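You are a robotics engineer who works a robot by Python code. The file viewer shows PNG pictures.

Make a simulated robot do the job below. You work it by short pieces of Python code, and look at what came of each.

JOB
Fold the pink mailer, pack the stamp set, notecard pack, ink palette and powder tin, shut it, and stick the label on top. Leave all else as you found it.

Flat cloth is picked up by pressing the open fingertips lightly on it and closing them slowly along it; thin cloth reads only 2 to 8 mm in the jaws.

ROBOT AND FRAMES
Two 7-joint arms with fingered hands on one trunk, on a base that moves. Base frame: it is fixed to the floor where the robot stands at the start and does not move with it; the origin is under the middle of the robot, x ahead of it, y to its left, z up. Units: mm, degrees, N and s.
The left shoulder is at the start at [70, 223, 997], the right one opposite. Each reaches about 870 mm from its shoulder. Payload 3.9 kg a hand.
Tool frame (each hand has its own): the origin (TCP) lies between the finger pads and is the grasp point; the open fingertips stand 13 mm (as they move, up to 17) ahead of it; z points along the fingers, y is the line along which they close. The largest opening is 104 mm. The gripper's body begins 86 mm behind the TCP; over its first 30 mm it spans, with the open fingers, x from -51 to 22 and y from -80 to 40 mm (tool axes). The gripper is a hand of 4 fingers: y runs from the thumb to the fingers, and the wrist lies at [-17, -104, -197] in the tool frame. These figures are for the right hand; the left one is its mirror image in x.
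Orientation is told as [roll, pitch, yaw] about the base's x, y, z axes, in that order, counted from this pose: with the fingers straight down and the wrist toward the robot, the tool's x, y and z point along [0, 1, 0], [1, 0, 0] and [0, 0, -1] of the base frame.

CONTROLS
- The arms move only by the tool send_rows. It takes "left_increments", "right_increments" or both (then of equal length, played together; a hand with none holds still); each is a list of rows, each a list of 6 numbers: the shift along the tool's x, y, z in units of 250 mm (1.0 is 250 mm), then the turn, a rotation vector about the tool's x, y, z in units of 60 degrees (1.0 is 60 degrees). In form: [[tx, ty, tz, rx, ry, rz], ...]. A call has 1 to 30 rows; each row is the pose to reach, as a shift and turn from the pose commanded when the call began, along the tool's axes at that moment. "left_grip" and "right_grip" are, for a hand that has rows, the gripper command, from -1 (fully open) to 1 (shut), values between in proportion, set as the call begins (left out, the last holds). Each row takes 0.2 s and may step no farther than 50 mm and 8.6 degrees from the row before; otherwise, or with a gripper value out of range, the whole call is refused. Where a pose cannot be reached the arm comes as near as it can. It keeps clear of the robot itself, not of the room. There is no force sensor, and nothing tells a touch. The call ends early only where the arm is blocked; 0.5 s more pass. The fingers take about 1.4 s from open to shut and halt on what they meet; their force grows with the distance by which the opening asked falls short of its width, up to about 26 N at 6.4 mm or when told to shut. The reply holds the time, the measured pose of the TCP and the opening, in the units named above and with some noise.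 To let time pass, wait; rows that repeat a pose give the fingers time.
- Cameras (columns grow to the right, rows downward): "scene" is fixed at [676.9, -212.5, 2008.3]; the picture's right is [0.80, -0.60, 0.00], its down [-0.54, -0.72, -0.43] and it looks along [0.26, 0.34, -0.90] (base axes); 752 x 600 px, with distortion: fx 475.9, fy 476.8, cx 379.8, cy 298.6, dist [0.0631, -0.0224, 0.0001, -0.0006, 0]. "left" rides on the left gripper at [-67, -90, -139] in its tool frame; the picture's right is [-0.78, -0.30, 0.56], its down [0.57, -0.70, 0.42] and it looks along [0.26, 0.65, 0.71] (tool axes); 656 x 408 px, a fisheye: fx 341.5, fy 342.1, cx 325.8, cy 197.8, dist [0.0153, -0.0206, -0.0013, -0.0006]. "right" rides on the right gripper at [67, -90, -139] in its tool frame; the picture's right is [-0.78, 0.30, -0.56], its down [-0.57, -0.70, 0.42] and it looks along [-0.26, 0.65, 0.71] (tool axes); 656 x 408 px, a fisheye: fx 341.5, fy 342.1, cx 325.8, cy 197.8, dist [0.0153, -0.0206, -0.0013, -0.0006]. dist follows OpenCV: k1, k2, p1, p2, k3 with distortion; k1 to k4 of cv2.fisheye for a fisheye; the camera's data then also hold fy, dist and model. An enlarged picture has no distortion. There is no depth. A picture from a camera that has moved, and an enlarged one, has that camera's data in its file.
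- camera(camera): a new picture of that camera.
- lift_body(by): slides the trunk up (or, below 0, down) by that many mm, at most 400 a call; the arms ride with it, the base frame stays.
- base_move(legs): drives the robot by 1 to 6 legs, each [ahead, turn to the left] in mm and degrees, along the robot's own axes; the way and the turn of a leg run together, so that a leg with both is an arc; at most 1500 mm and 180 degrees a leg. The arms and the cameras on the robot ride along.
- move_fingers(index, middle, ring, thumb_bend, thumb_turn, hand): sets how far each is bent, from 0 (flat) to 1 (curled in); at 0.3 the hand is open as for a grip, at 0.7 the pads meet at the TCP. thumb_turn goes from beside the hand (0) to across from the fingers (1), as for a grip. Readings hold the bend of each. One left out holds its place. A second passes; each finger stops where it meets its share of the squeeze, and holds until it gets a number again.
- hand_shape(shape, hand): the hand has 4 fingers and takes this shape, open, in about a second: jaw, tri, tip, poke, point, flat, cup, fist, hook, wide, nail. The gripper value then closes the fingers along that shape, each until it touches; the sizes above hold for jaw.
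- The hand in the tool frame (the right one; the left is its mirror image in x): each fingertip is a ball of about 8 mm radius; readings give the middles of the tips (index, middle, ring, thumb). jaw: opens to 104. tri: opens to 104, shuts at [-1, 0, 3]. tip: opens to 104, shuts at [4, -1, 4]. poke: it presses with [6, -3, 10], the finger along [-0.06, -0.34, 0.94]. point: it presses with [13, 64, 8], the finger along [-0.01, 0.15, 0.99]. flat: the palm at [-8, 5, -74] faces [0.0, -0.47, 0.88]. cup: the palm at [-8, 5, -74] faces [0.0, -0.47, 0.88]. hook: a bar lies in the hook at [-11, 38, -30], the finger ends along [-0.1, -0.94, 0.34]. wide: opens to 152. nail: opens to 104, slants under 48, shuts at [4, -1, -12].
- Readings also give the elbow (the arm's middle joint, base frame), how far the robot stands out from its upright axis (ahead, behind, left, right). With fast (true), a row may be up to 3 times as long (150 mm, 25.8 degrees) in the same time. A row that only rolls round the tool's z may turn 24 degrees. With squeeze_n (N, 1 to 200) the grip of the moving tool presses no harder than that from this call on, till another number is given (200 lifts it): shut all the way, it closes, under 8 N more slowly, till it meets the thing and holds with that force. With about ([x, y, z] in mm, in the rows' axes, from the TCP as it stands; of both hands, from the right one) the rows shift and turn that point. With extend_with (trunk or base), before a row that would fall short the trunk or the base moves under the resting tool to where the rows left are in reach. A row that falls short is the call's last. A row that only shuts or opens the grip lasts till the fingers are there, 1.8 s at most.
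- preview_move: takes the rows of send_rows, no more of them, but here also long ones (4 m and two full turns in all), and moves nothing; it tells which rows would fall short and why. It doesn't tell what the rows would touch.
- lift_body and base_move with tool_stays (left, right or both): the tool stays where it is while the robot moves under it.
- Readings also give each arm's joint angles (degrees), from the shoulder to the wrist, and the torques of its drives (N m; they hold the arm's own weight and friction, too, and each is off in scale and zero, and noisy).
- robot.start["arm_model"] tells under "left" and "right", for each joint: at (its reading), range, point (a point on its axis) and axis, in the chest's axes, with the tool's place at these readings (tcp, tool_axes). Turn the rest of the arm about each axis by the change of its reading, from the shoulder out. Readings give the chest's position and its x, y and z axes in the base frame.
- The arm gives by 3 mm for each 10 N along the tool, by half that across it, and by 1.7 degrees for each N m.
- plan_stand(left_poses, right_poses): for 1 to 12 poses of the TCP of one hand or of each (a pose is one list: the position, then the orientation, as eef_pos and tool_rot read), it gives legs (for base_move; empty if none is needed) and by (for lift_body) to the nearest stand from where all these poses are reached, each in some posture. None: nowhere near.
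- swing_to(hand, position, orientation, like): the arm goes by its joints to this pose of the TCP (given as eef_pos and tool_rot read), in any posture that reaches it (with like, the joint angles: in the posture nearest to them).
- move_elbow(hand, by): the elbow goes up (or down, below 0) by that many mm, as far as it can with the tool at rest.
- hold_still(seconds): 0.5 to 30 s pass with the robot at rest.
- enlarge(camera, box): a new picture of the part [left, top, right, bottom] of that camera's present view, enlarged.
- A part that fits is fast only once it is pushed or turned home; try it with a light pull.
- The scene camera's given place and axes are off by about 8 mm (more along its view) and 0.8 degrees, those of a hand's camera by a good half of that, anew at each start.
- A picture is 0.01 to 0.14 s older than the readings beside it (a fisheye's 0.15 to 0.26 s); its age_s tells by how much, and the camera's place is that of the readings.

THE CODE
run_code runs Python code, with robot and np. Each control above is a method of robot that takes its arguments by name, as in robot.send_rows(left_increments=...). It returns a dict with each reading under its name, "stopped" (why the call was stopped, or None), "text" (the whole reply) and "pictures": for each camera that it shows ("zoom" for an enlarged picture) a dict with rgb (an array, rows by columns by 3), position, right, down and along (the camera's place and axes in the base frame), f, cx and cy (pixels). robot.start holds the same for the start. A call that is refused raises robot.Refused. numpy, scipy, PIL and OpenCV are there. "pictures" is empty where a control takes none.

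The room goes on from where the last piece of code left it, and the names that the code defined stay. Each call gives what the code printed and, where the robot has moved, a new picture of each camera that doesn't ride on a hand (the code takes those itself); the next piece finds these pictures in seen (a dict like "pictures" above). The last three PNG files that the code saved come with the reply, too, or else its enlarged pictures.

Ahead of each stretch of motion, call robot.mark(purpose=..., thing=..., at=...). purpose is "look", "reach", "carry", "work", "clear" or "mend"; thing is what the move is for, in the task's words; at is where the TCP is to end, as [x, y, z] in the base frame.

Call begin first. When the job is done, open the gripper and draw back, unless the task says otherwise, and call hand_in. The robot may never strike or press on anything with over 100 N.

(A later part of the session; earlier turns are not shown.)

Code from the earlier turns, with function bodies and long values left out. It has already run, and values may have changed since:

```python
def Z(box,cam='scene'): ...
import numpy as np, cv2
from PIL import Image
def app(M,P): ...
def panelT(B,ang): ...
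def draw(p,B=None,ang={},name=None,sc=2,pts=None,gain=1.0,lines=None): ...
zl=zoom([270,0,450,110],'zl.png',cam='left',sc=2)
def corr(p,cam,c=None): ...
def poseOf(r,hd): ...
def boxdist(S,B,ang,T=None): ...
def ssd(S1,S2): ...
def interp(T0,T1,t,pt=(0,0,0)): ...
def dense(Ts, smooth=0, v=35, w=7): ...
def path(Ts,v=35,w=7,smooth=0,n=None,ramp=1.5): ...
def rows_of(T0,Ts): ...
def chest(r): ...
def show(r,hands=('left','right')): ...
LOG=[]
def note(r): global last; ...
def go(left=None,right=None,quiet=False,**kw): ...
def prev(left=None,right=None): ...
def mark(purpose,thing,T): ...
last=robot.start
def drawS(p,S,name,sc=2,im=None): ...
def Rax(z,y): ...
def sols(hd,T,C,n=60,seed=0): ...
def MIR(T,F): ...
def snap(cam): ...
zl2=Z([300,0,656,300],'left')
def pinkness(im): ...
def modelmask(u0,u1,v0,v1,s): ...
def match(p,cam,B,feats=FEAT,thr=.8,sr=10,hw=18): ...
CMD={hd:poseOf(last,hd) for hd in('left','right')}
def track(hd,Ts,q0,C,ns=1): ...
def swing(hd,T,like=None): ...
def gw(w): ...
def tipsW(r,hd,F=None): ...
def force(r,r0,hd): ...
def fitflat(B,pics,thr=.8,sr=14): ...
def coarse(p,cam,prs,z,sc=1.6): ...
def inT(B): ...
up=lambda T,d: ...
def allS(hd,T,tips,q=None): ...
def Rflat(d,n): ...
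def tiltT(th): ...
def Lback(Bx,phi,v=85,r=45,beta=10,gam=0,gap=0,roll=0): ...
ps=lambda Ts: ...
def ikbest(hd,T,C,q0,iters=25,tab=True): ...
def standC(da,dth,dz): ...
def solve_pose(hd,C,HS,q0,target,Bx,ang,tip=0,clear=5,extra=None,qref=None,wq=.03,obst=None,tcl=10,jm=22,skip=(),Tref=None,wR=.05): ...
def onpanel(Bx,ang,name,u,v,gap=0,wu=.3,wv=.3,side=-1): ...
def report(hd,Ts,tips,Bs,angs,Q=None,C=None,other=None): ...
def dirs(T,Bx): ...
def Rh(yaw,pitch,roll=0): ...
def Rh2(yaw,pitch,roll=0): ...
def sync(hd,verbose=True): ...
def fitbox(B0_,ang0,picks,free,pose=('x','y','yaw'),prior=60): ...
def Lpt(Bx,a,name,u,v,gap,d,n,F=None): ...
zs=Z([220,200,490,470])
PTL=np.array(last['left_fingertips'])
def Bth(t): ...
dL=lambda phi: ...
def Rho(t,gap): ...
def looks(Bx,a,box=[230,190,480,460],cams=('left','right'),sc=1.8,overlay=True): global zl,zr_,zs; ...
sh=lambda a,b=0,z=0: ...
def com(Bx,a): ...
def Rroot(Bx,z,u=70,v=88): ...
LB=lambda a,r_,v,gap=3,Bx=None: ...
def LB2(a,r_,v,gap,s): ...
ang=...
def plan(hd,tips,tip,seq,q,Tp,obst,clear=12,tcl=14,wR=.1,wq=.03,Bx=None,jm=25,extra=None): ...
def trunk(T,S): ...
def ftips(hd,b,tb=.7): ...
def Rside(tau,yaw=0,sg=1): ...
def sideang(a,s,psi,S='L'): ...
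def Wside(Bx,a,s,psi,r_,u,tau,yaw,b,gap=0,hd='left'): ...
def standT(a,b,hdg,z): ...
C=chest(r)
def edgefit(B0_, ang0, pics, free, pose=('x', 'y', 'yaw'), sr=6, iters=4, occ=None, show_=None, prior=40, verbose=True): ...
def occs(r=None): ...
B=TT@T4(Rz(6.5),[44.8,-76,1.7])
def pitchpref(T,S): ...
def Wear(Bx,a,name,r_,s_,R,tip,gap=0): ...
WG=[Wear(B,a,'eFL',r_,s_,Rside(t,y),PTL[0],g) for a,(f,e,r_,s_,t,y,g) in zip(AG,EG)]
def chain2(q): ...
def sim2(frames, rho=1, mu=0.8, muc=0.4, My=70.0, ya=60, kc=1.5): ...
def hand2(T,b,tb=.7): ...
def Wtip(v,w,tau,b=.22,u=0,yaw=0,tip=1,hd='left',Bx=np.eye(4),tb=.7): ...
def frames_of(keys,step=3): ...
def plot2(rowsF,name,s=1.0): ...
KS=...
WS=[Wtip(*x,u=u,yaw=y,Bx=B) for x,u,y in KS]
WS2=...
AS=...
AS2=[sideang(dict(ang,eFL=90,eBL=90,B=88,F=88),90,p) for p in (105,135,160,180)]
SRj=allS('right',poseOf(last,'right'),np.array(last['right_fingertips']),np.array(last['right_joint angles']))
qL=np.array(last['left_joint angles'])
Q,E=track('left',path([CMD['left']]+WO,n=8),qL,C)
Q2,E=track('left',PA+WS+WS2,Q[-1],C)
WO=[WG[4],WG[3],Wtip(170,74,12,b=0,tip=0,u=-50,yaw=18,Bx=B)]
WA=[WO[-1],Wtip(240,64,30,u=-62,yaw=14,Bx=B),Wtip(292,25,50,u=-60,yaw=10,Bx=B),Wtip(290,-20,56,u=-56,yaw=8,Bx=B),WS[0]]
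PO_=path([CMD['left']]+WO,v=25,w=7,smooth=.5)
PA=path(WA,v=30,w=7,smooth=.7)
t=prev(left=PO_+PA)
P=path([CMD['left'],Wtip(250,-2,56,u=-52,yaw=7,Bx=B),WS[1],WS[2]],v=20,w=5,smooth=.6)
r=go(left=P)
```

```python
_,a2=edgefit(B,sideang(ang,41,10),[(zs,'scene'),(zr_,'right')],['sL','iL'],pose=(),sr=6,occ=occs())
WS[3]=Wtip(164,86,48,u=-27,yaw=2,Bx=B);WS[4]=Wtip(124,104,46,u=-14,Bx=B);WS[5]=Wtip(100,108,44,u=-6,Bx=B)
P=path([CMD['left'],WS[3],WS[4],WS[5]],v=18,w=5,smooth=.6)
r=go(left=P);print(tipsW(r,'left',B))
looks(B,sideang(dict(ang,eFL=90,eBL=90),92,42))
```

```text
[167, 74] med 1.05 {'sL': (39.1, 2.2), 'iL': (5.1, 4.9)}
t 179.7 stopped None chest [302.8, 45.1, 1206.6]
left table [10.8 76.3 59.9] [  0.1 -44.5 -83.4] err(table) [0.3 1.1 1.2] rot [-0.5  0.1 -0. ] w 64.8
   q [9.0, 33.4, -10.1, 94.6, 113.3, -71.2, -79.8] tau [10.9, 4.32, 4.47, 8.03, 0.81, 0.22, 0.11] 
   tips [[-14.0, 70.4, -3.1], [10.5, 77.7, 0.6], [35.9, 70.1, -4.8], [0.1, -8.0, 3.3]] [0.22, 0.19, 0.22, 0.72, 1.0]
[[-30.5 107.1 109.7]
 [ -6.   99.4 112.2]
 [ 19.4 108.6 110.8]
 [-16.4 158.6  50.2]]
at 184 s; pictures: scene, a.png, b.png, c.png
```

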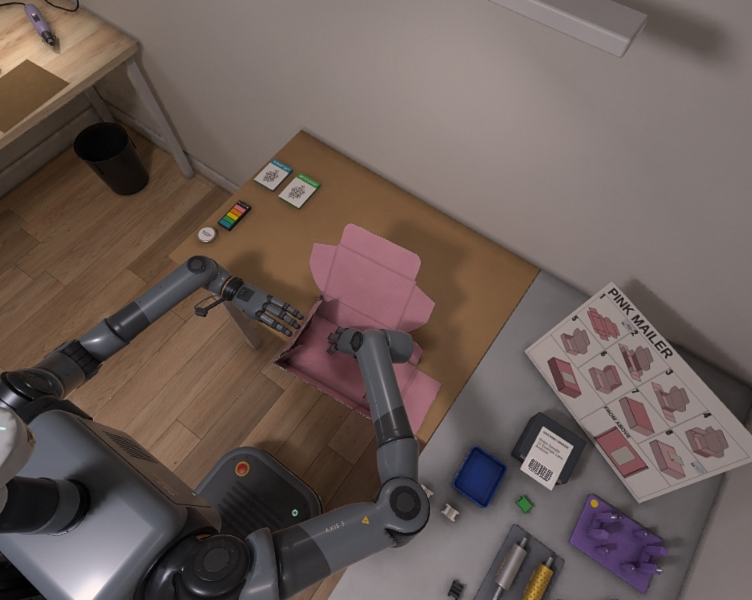

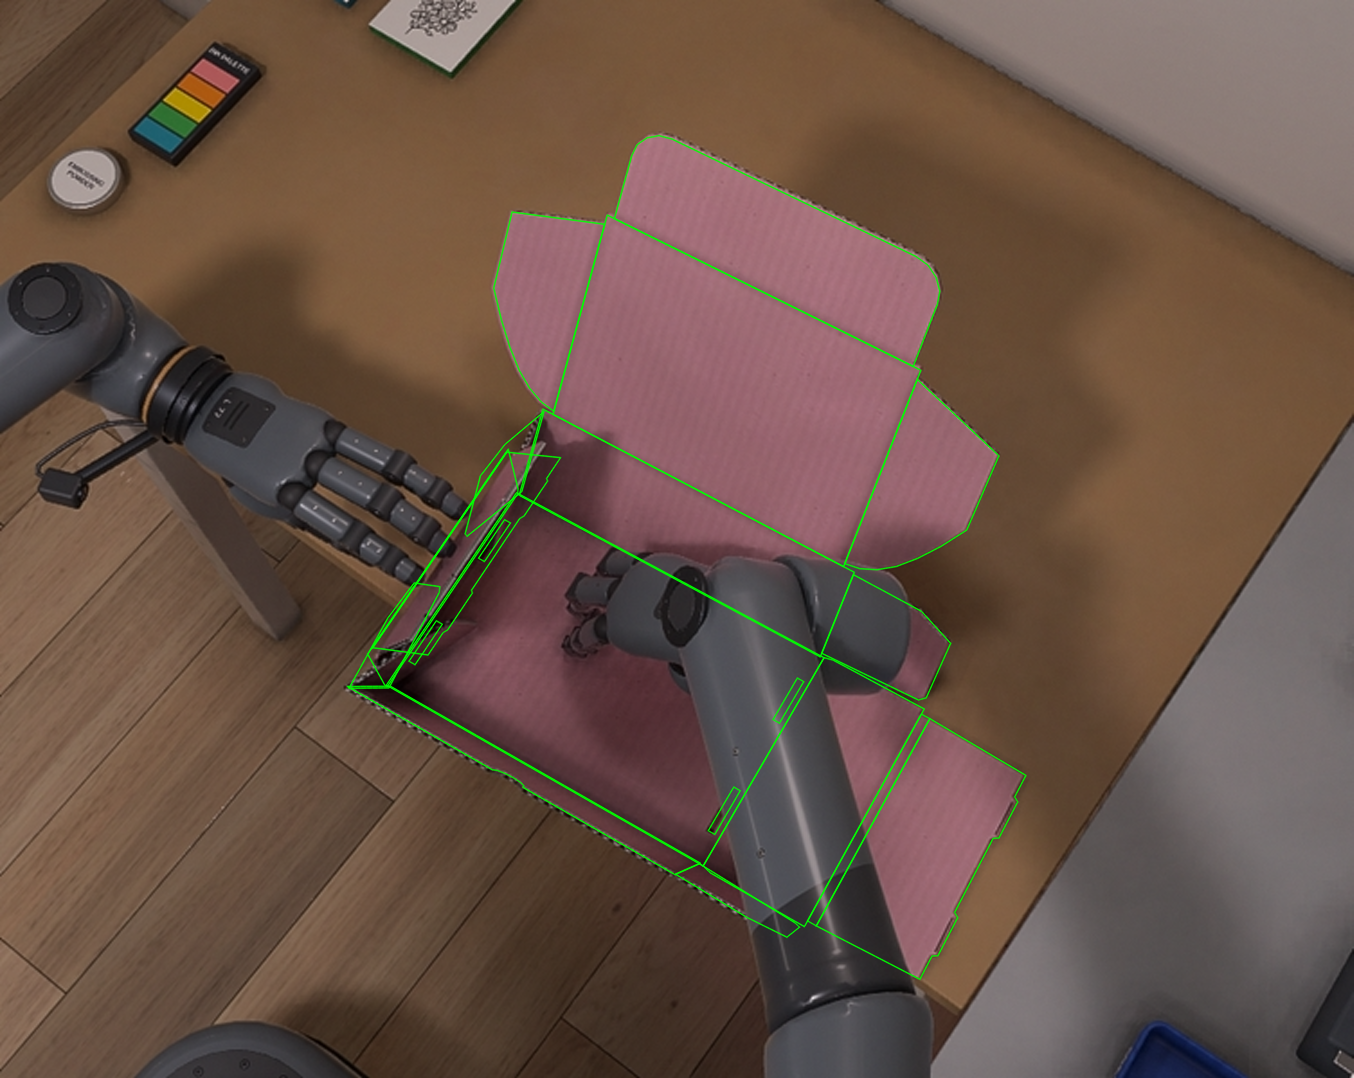

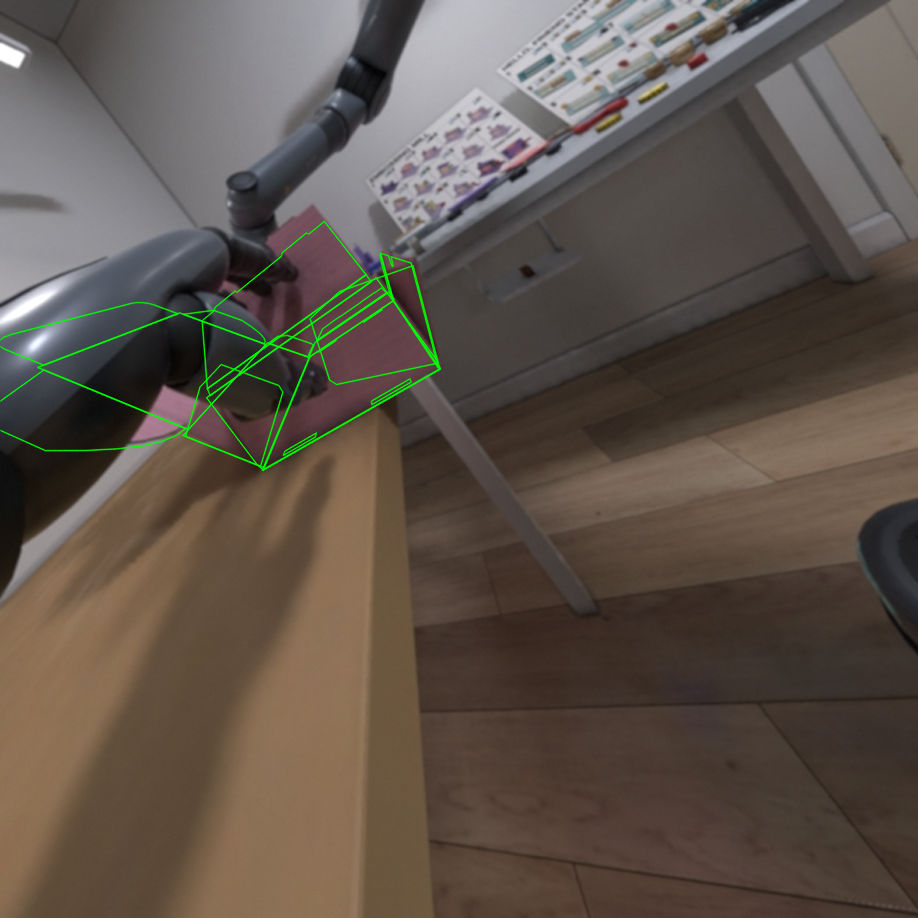

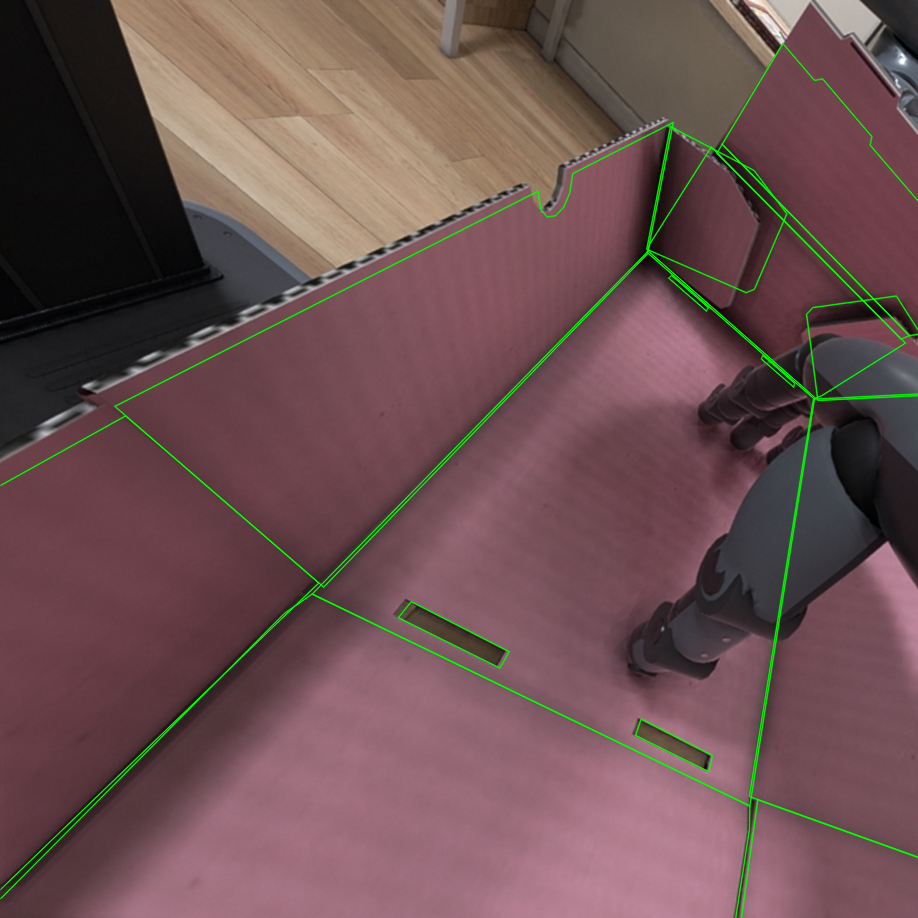

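```python
zr2_=Z([300,0,560,230],'right');Image.fromarray(zr2_['rgb']).resize((int(zr2_['rgb'].shape[1]*1.4),int(zr2_['rgb'].shape[0]*1.4))).save('b.png')
zs2=Z([265,285,345,385]);Image.fromarray((zs2['rgb'].astype(float)*1.3).clip(0,255).astype(np.uint8)).resize((int(zs2['rgb'].shape[1]*1.4),int(zs2['rgb'].shape[0]*1.4))).save('a.png')
B_,a2=fitbox(B,sideang(dict(ang,eFL=108,eBL=105),98,22),[(zr_,'right',1.4,[((812,2),'iL',(-73,270.5)),((92,393),'F',(-151,-117.5)),((667,123),'F',(-151,117.5)),((758,221),'eFL',(-133.3,191.5)),((731,303),'eFL',(-86,191.5)),((803,333),'eBL',(86,191.5))]),(zl,'left',1.4,[((313,205),'iL',(-73,270.5))]),(zs,'scene',1.8,[((543,442),'iL',(73,270.5))])],['sL','iL','F','eFL','eBL'],pose=())
draw(corr(zr2_,'right'),B,a2,name='c.png',sc=1.4)
```

```text
mm [0.5 0.9 2.3 0.7 0.5 3.8]
  mm [1.5]
  mm [0.7]
{'sL': (98.6, 2.6), 'iL': (5.8, 4.6), 'F': (67.4, 0.5), 'eFL': (117.0, 1.2), 'eBL': (109.4, 1.4)}
at 187 s; pictures: b.png, a.png, c.png
```

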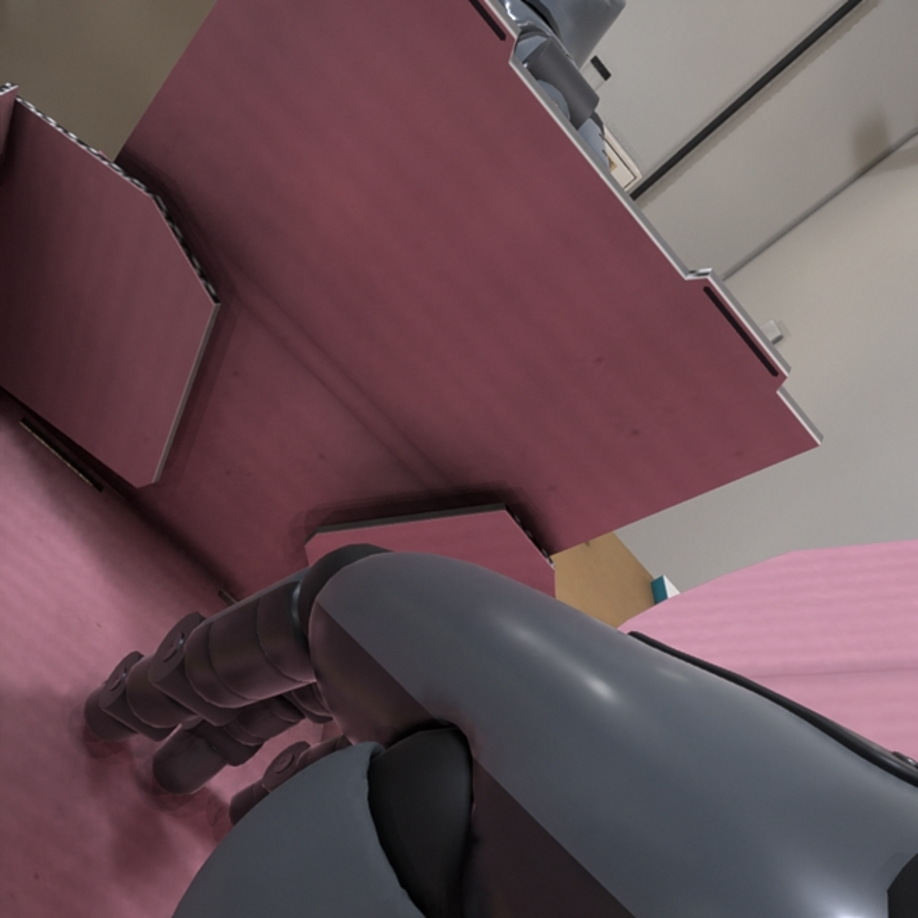

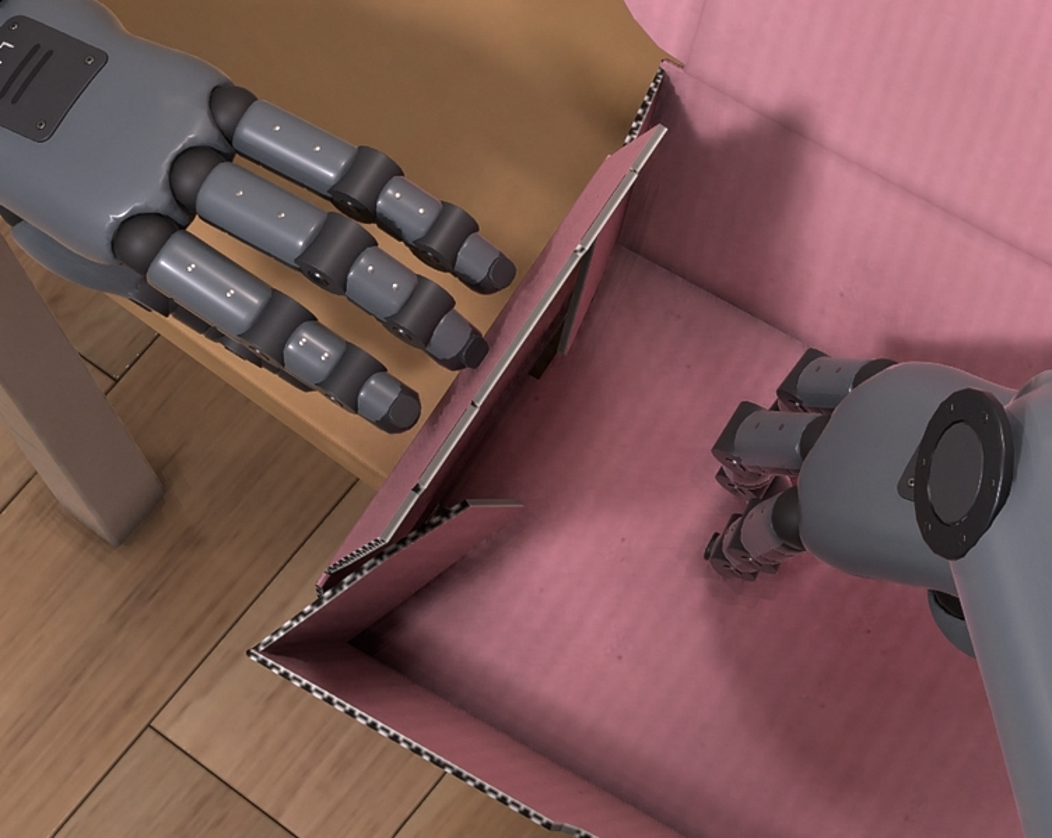

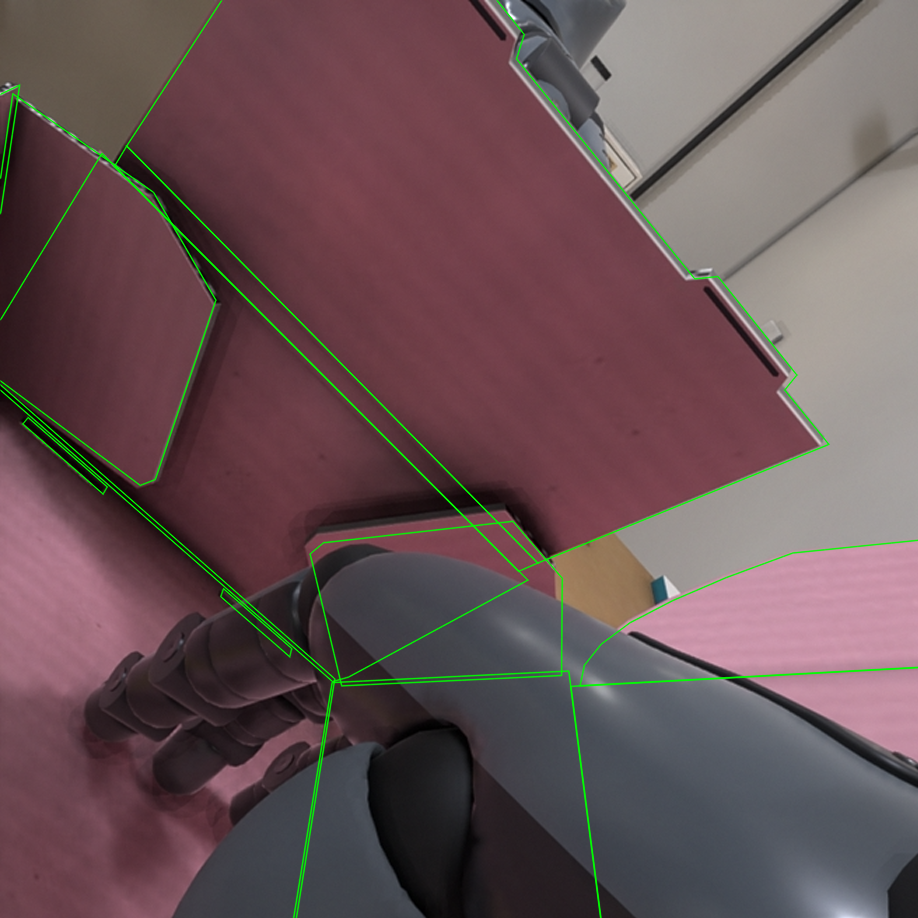

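```python
a0=sideang(dict(ang,eFL=117,eBL=106,F=67),98,18)
B_,a2=fitbox(B,a0,[(zr2_,'right',1.4,[((117,158),'sL',(-80,193.5)),((552,556),'iL',(76,199.7)),((819,444),'iL',(73,270.5)),((689,277),'iL',(26.5,270.5)),((511,62),'iL',(-26.5,270.5)),((505,512),'eBL',(133.3,191.5)),((218,303),'eFL',(-133.3,191.5)),((152,484),'eFL',(-86,191.5))]),
 (zs2,'scene',1.4,[((323,596),'sL',(-80,193.5)),((387,542),'iL',(-73,270.5)),((667,129),'iL',(73,270.5)),((522,505),'eFL',(-86,191.5)),((468,505),'eFL',(-133.3,191.5)),((564,352),'eBL',(86,191.5)),((257,655),'F',(-151,117.5))]),
 (zl,'left',1.4,[((313,205),'iL',(-73,270.5))])],['sL','iL','F','eFL','eBL'],pose=('x','y'))
Ti=np.linalg.inv(panelT(B_,a2)['iL']);print(app(Ti@poseOf(last,'left'),last['left_fingertips'])-[0,199.7,0])
draw(corr(zs2,'scene'),B_,a2,name='a.png',sc=1.4,gain=1.3)
```

```text
mm [5.3 4.9 1.7 0.5 1.  1.9 0.3 1.6]
  mm [3.1 0.6 0.3 1.  0.9 1.2 1. ]
  mm [1.5]
{'x': (-0.6, 0.5), 'y': (-1.5, 1.3), 'sL': (96.7, 1.4), 'iL': (11.2, 2.1), 'F': (67.9, 0.7), 'eFL': (115.6, 1.1), 'eBL': (105.9, 1.3)}
[[-29.9  28.7 -14. ]
 [ -5.4  34.4  -8.2]
 [ 20.   29.  -15.8]
 [-15.8 -47.6 -33. ]]
at 187 s; pictures: a.png
```

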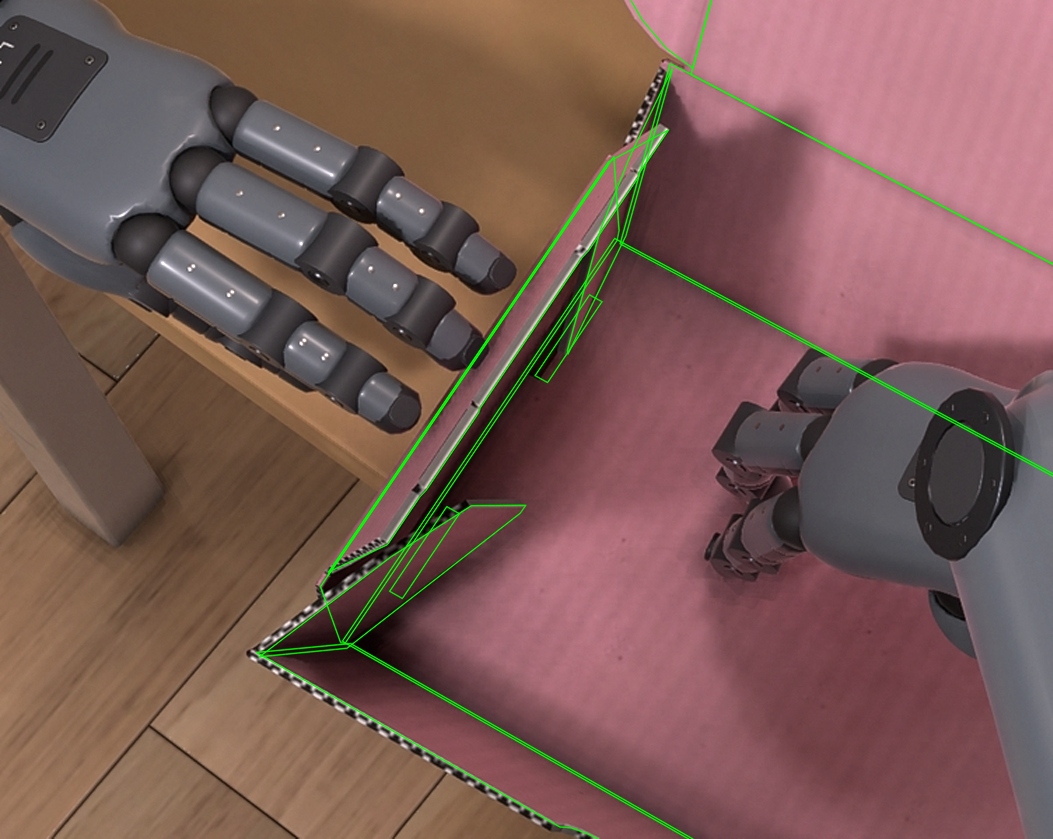

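```python
ang.update(F=68)
W1=[Wtip(90,129,54,u=-6,Bx=B),Wtip(83,124,56,u=-6,Bx=B),Wtip(78,113,54,u=-6,Bx=B)]
P=path([CMD['left']]+W1,v=12,w=5,smooth=.3)
Q,E=track('left',P,np.array(last['left_joint angles']),C);report('left',P[::2],ftips('left',.22),B,sideang(dict(ang,eFL=100,eBL=100),92,52),Q[::2],C,SRj)
r=go(left=P);print(tipsW(r,'left',B))
def look2(Bx,a,over=True):
    global zs2,zr2_,zl2
    zs2=Z([265,285,365,385]);draw(corr(zs2,'scene'),Bx if over else None,a,name='a.png',sc=1.4,gain=1.3)
    zr2_=Z([280,0,540,230],'right');draw(corr(zr2_,'right'),None,a,name='b.png',sc=1.4,gain=1.3)
    zl2=Z([250,60,450,240],'left');draw(corr(zl2,'left'),Bx if over else None,a,name='c.png',sc=1.4,gain=1.5)
look2(B,sideang(dict(ang,eFL=105,eBL=105),92,55))
```

```text
0 iL:8#1 eFL:24#0 rL:25#0 | table 44#3 jm 43 [  9.  33. -10.  94. 114. -72. -80.] other 78
1 sL:12#3 rL:17#3 iL:17#1 | table 46#64 jm 41 [ 10.  29.  -8.  90. 119. -74. -85.] other 83
2 sL:-1#3 iL:2#1 eFL:13#3 | table 29#64 jm 41 [ 10.  27.  -9.  87. 119. -74. -87.] other 68
t 190.9 stopped None chest [302.7, 44.8, 1206.6]
left table [15.5 44.8 58.5] [  0.5 -54.8 -83.5] err(table) [1.5 1.  3.5] rot [-0.8  0.5  0. ] w 64.9
   q [9.9, 26.1, -8.7, 87.2, 118.2, -73.9, -87.4] tau [10.47, 4.48, 3.45, 7.11, 0.42, 0.0, 0.08] 
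   tips [[-14.0, 70.4, -3.1], [10.9, 77.7, -1.8], [35.9, 70.1, -4.8], [0.1, -8.0, 3.3]] [0.22, 0.19, 0.22, 0.72, 1.0]
[[-29.5  85.2 116. ]
 [ -4.6  80.  121.4]
 [ 20.4  87.  117. ]
 [-15.3 125.2  48.4]]
at 195 s; pictures: scene, a.png, b.png, c.png
```

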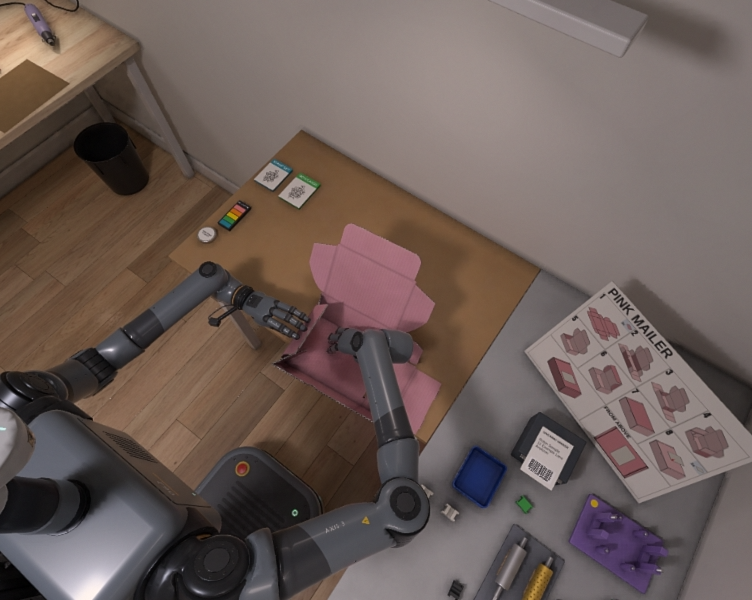

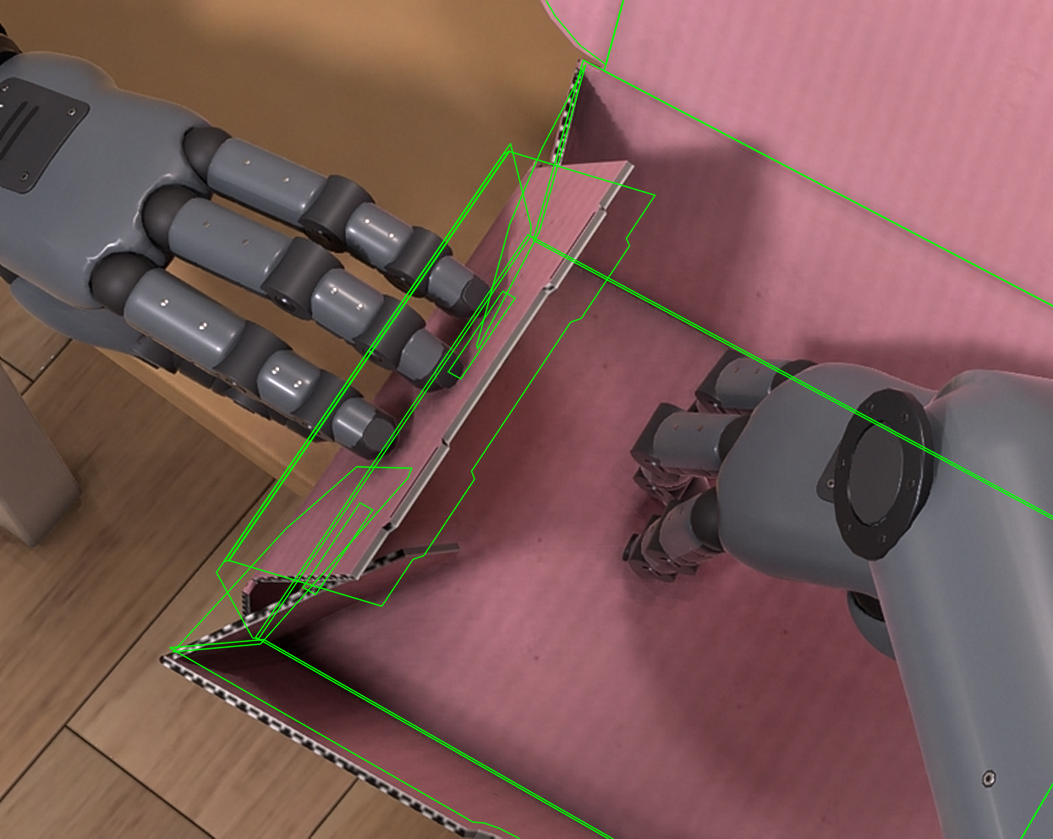

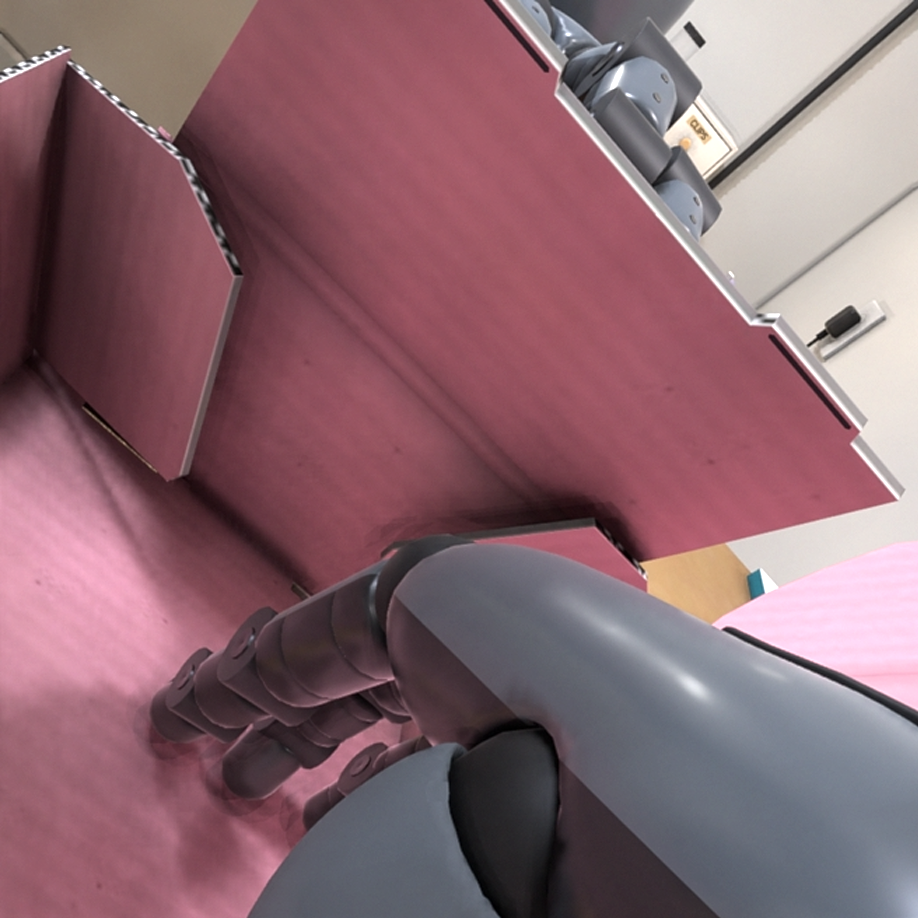

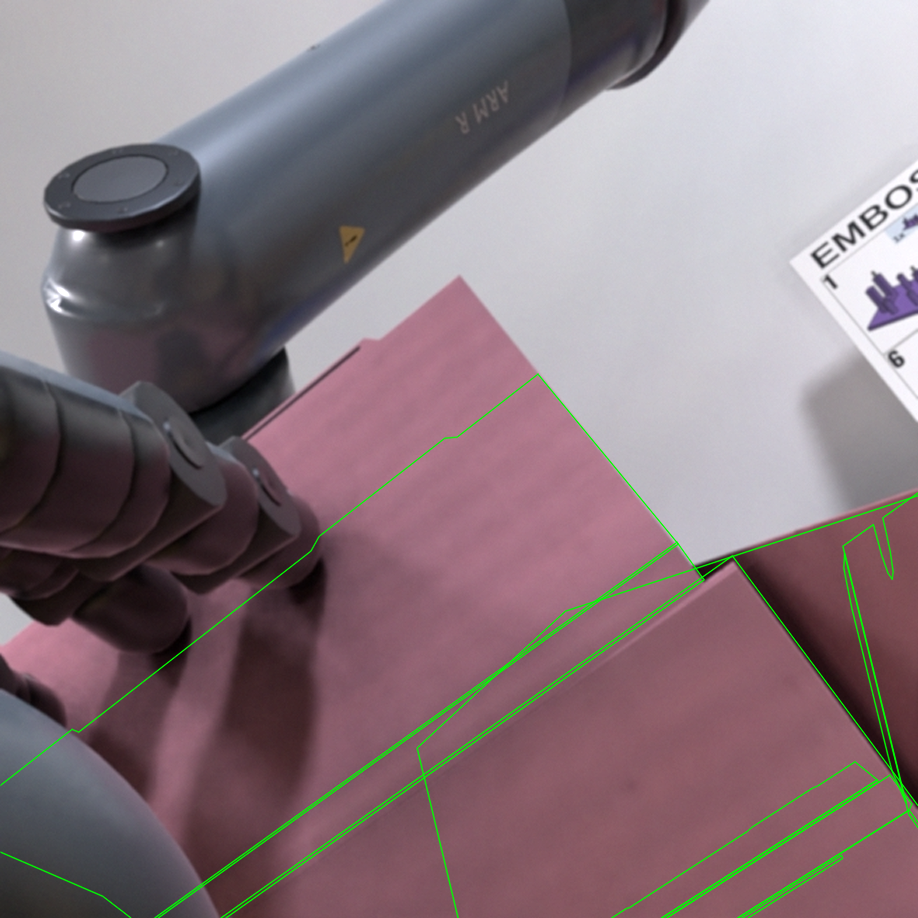

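```python
a0=sideang(dict(ang,eFL=127,eBL=115,F=65),103,28)
B_,a2=fitbox(B,a0,[(zr2_,'right',1.4,[((899,498),'iL',(73,270.5)),((750,322),'iL',(26.5,270.5)),((556,90),'iL',(-26.5,270.5)),((594,524),'eBL',(133.3,191.5)),((235,277),'eFL',(-133.3,191.5)),((181,476),'eFL',(-86,191.5)),((66,55),'F',(-151,117.5))]),
 (zs2,'scene',1.4,[((248,590),'sL',(-80,193.5)),((361,578),'iL',(-73,270.5)),((633,166),'iL',(73,270.5)),((457,546),'eFL',(-86,191.5)),((403,551),'eFL',(-133.3,191.5)),((168,659),'F',(-151,117.5))]),
 (zl2,'left',1.4,[((460,276),'iL',(-73,270.5))])],['sL','iL','F','eFL','eBL'],pose=('x','y'))
Ti=np.linalg.inv(panelT(B_,a2)['iL']);print(app(Ti@poseOf(last,'left'),last['left_fingertips'])-[0,199.7,0])
draw(corr(zl2,'left'),B_,a2,name='c.png',sc=1.4,gain=1.5)
for r in LOG[-4:]: print(r['left_joint torques'])
```

```text
mm [0.3 0.7 0.2 1.1 1.  1.2 1.7]
  mm [0.8 1.7 0.4 1.3 1.  0.1]
  mm [2.]
{'x': (-0.4, 0.5), 'y': (-1.2, 1.1), 'sL': (99.9, 1.3), 'iL': (13.7, 2.0), 'F': (65.9, 0.7), 'eFL': (127.1, 0.9), 'eBL': (111.9, 1.4)}
[[-29.1  42.   -9.8]
 [ -4.1  49.3  -9. ]
 [ 20.8  41.6 -11.9]
 [-14.9 -36.1  -0.3]]
[9.28, 8.18, 3.11, 6.19, 0.88, -0.52, 0.1]
[9.15, 6.55, 5.23, 7.64, 1.25, -0.14, 0.09]
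[10.9, 4.32, 4.47, 8.03, 0.81, 0.22, 0.11]
[10.47, 4.48, 3.45, 7.11, 0.42, 0.0, 0.08]
at 195 s; pictures: c.png
```

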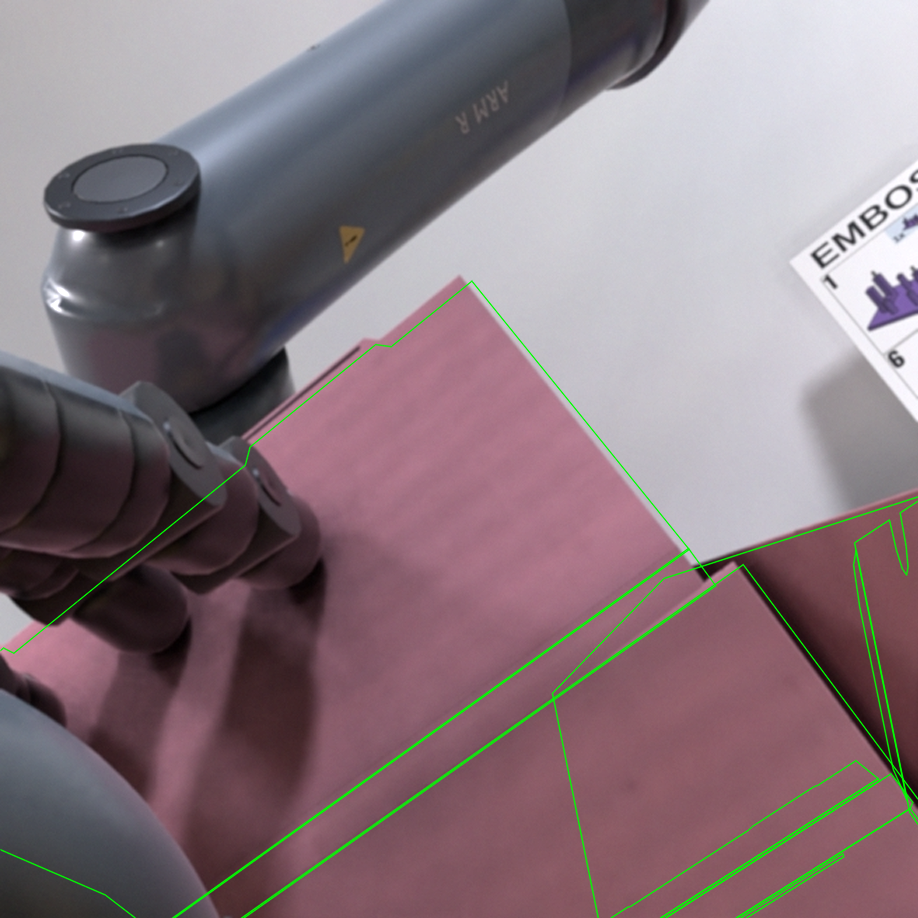

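```python
ang.update(F=66)
W1=[Wtip(71,101,45,u=-6,Bx=B),Wtip(86,99,46,u=-6,Bx=B)]
P=path([CMD['left']]+W1,v=9,w=4,smooth=.3)
r=go(left=P);print(tipsW(r,'left',B))
look2(B,sideang(dict(ang,eFL=95,eBL=100),84,66))
```

```text
t 198.7 stopped None chest [302.6, 45.1, 1206.6]
left table [14.8 60.6 48.2] [  0.5 -46.6 -83.7] err(table) [2.5 1.  0.4] rot [-0.6  0.3  0.2] w 67.0
   q [9.9, 31.0, -11.4, 91.5, 113.8, -70.6, -82.9] tau [11.24, 4.7, 4.77, 7.11, 0.47, 0.2, 0.11] 
   tips [[-14.6, 72.6, -3.8], [10.7, 77.9, -1.3], [35.9, 70.1, -4.8], [0.1, -8.0, 3.3]] [0.21, 0.19, 0.22, 0.72, 1.0]
[[-29.2  91.9 101.8]
 [ -3.9  86.5 104.1]
 [ 21.3  94.5 100.9]
 [-14.2 142.2  38.4]]
at 203 s; pictures: scene, a.png, b.png, c.png
```

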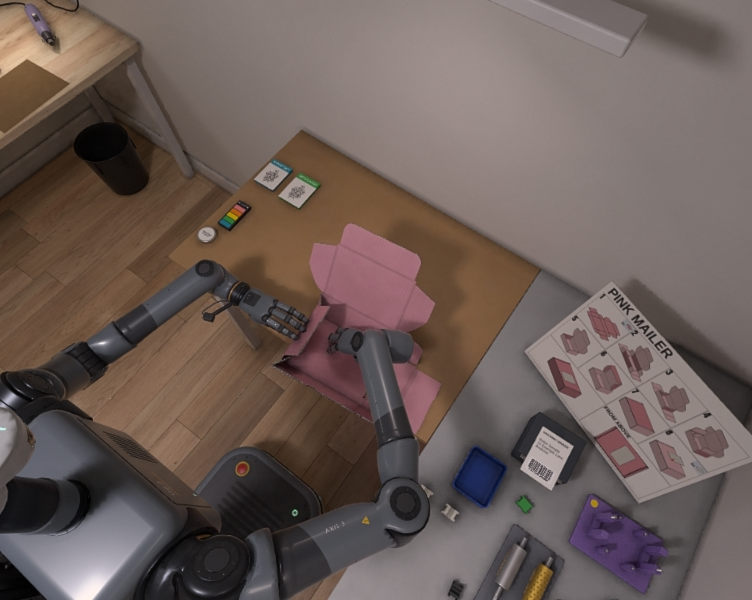

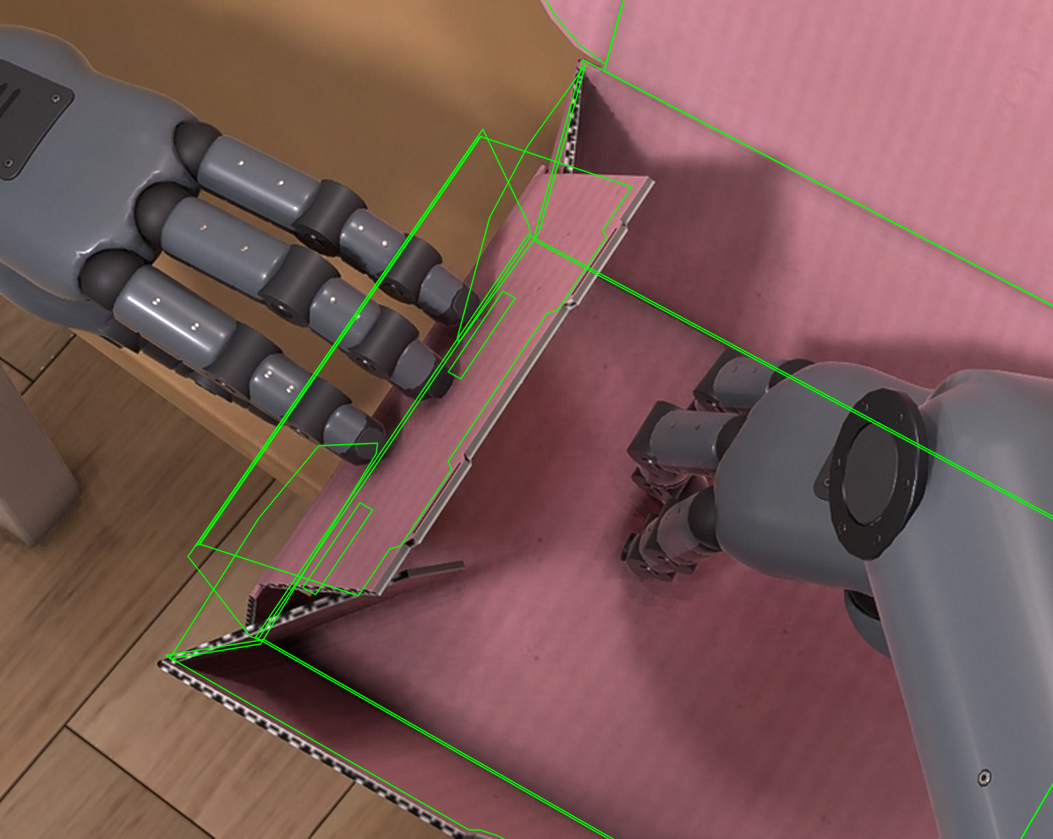

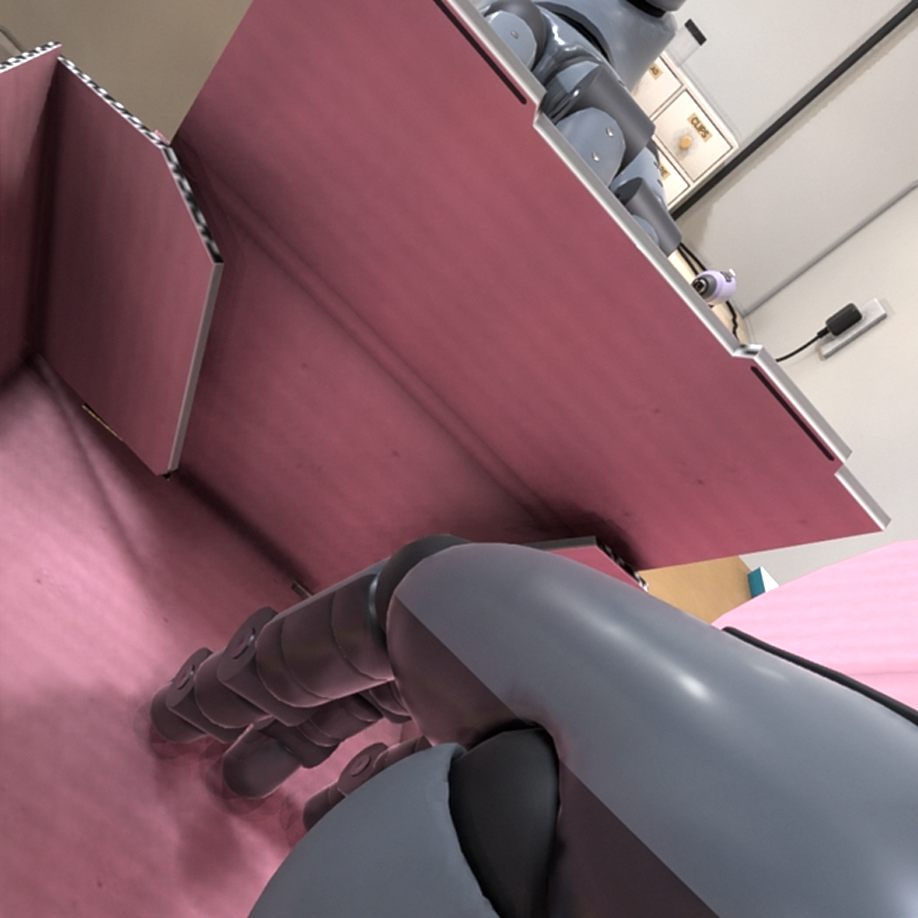

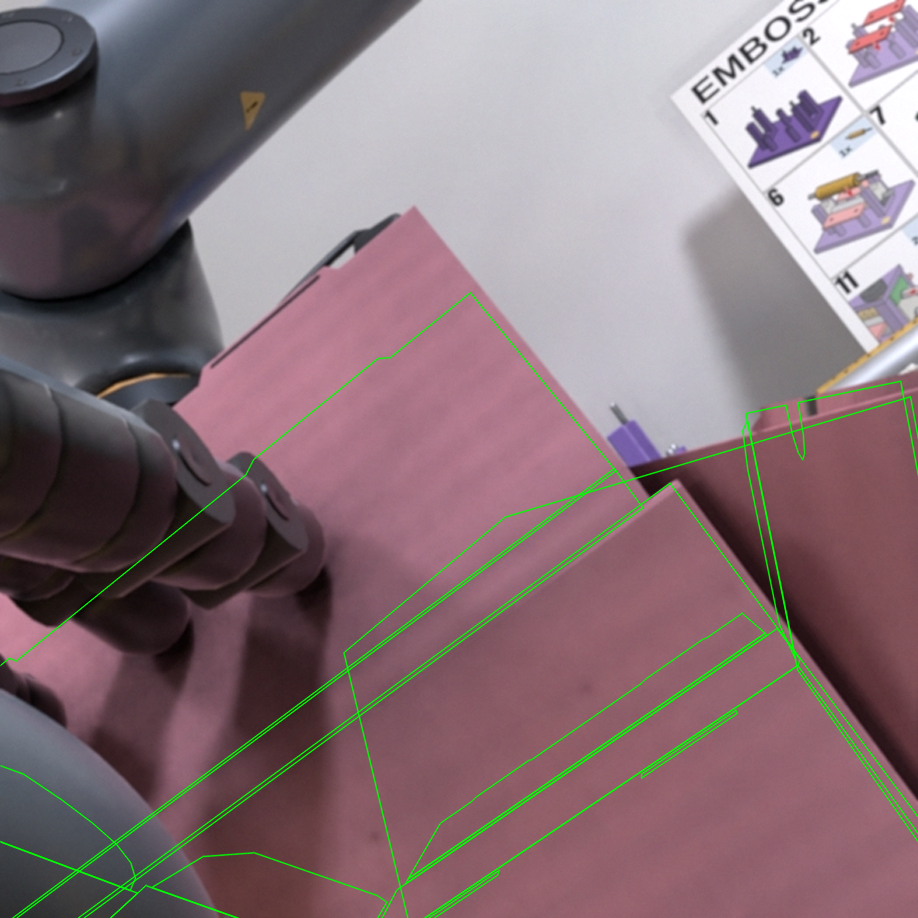

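```python
W1=[Wtip(125,113,45,u=-6,Bx=B),Wtip(172,102,42,u=-4,Bx=B),Wtip(222,100,32,u=2,Bx=B)]
P=path([CMD['left']]+W1,v=22,w=5,smooth=.5)
Q,E=track('left',P,np.array(last['left_joint angles']),C);report('left',P[-2:],ftips('left',.22),B,sideang(dict(ang,eFL=80,eBL=85),43,20),Q[-2:],C,SRj)
mark('mend','left side wall of the pink mailer',W1[-1])
r=go(left=P);print(tipsW(r,'left',B))
looks(B,sideang(dict(ang,F=65,eFL=78,eBL=85),43,20))
```

```text
0 iL:4#17 rL:51#1 sL:58#1 | table 47#3 jm 35 [  8.  46.  -4.  92. 115. -80. -79.] other 178
1 iL:9#17 rL:55#1 sL:61#1 | table 48#3 jm 35 [  8.  46.  -4.  92. 114. -80. -79.] other 184
t 205.5 stopped None chest [302.9, 45.0, 1206.5]
left table [  3.9 208.9  61.8] [ -0.  -32.4 -83.4] err(table) [ 0.4  2.1 -1.2] rot [-0.4  0.1 -0.1] w 63.9
   q [7.9, 46.1, -3.6, 91.9, 114.5, -80.4, -79.5] tau [10.99, 9.27, 6.85, 6.08, 0.68, 0.16, 0.1] 
   tips [[-13.1, 69.2, -2.1], [10.9, 70.8, 1.3], [35.9, 70.1, -4.8], [0.1, -8.0, 3.3]] [0.22, 0.24, 0.22, 0.72, 1.0]
[[-21.3 230.3  99. ]
 [  2.7 227.2  96.9]
 [ 27.7 231.1 101.7]
 [ -8.3 292.6  53. ]]
at 210 s; pictures: scene, a.png, b.png, c.png
```

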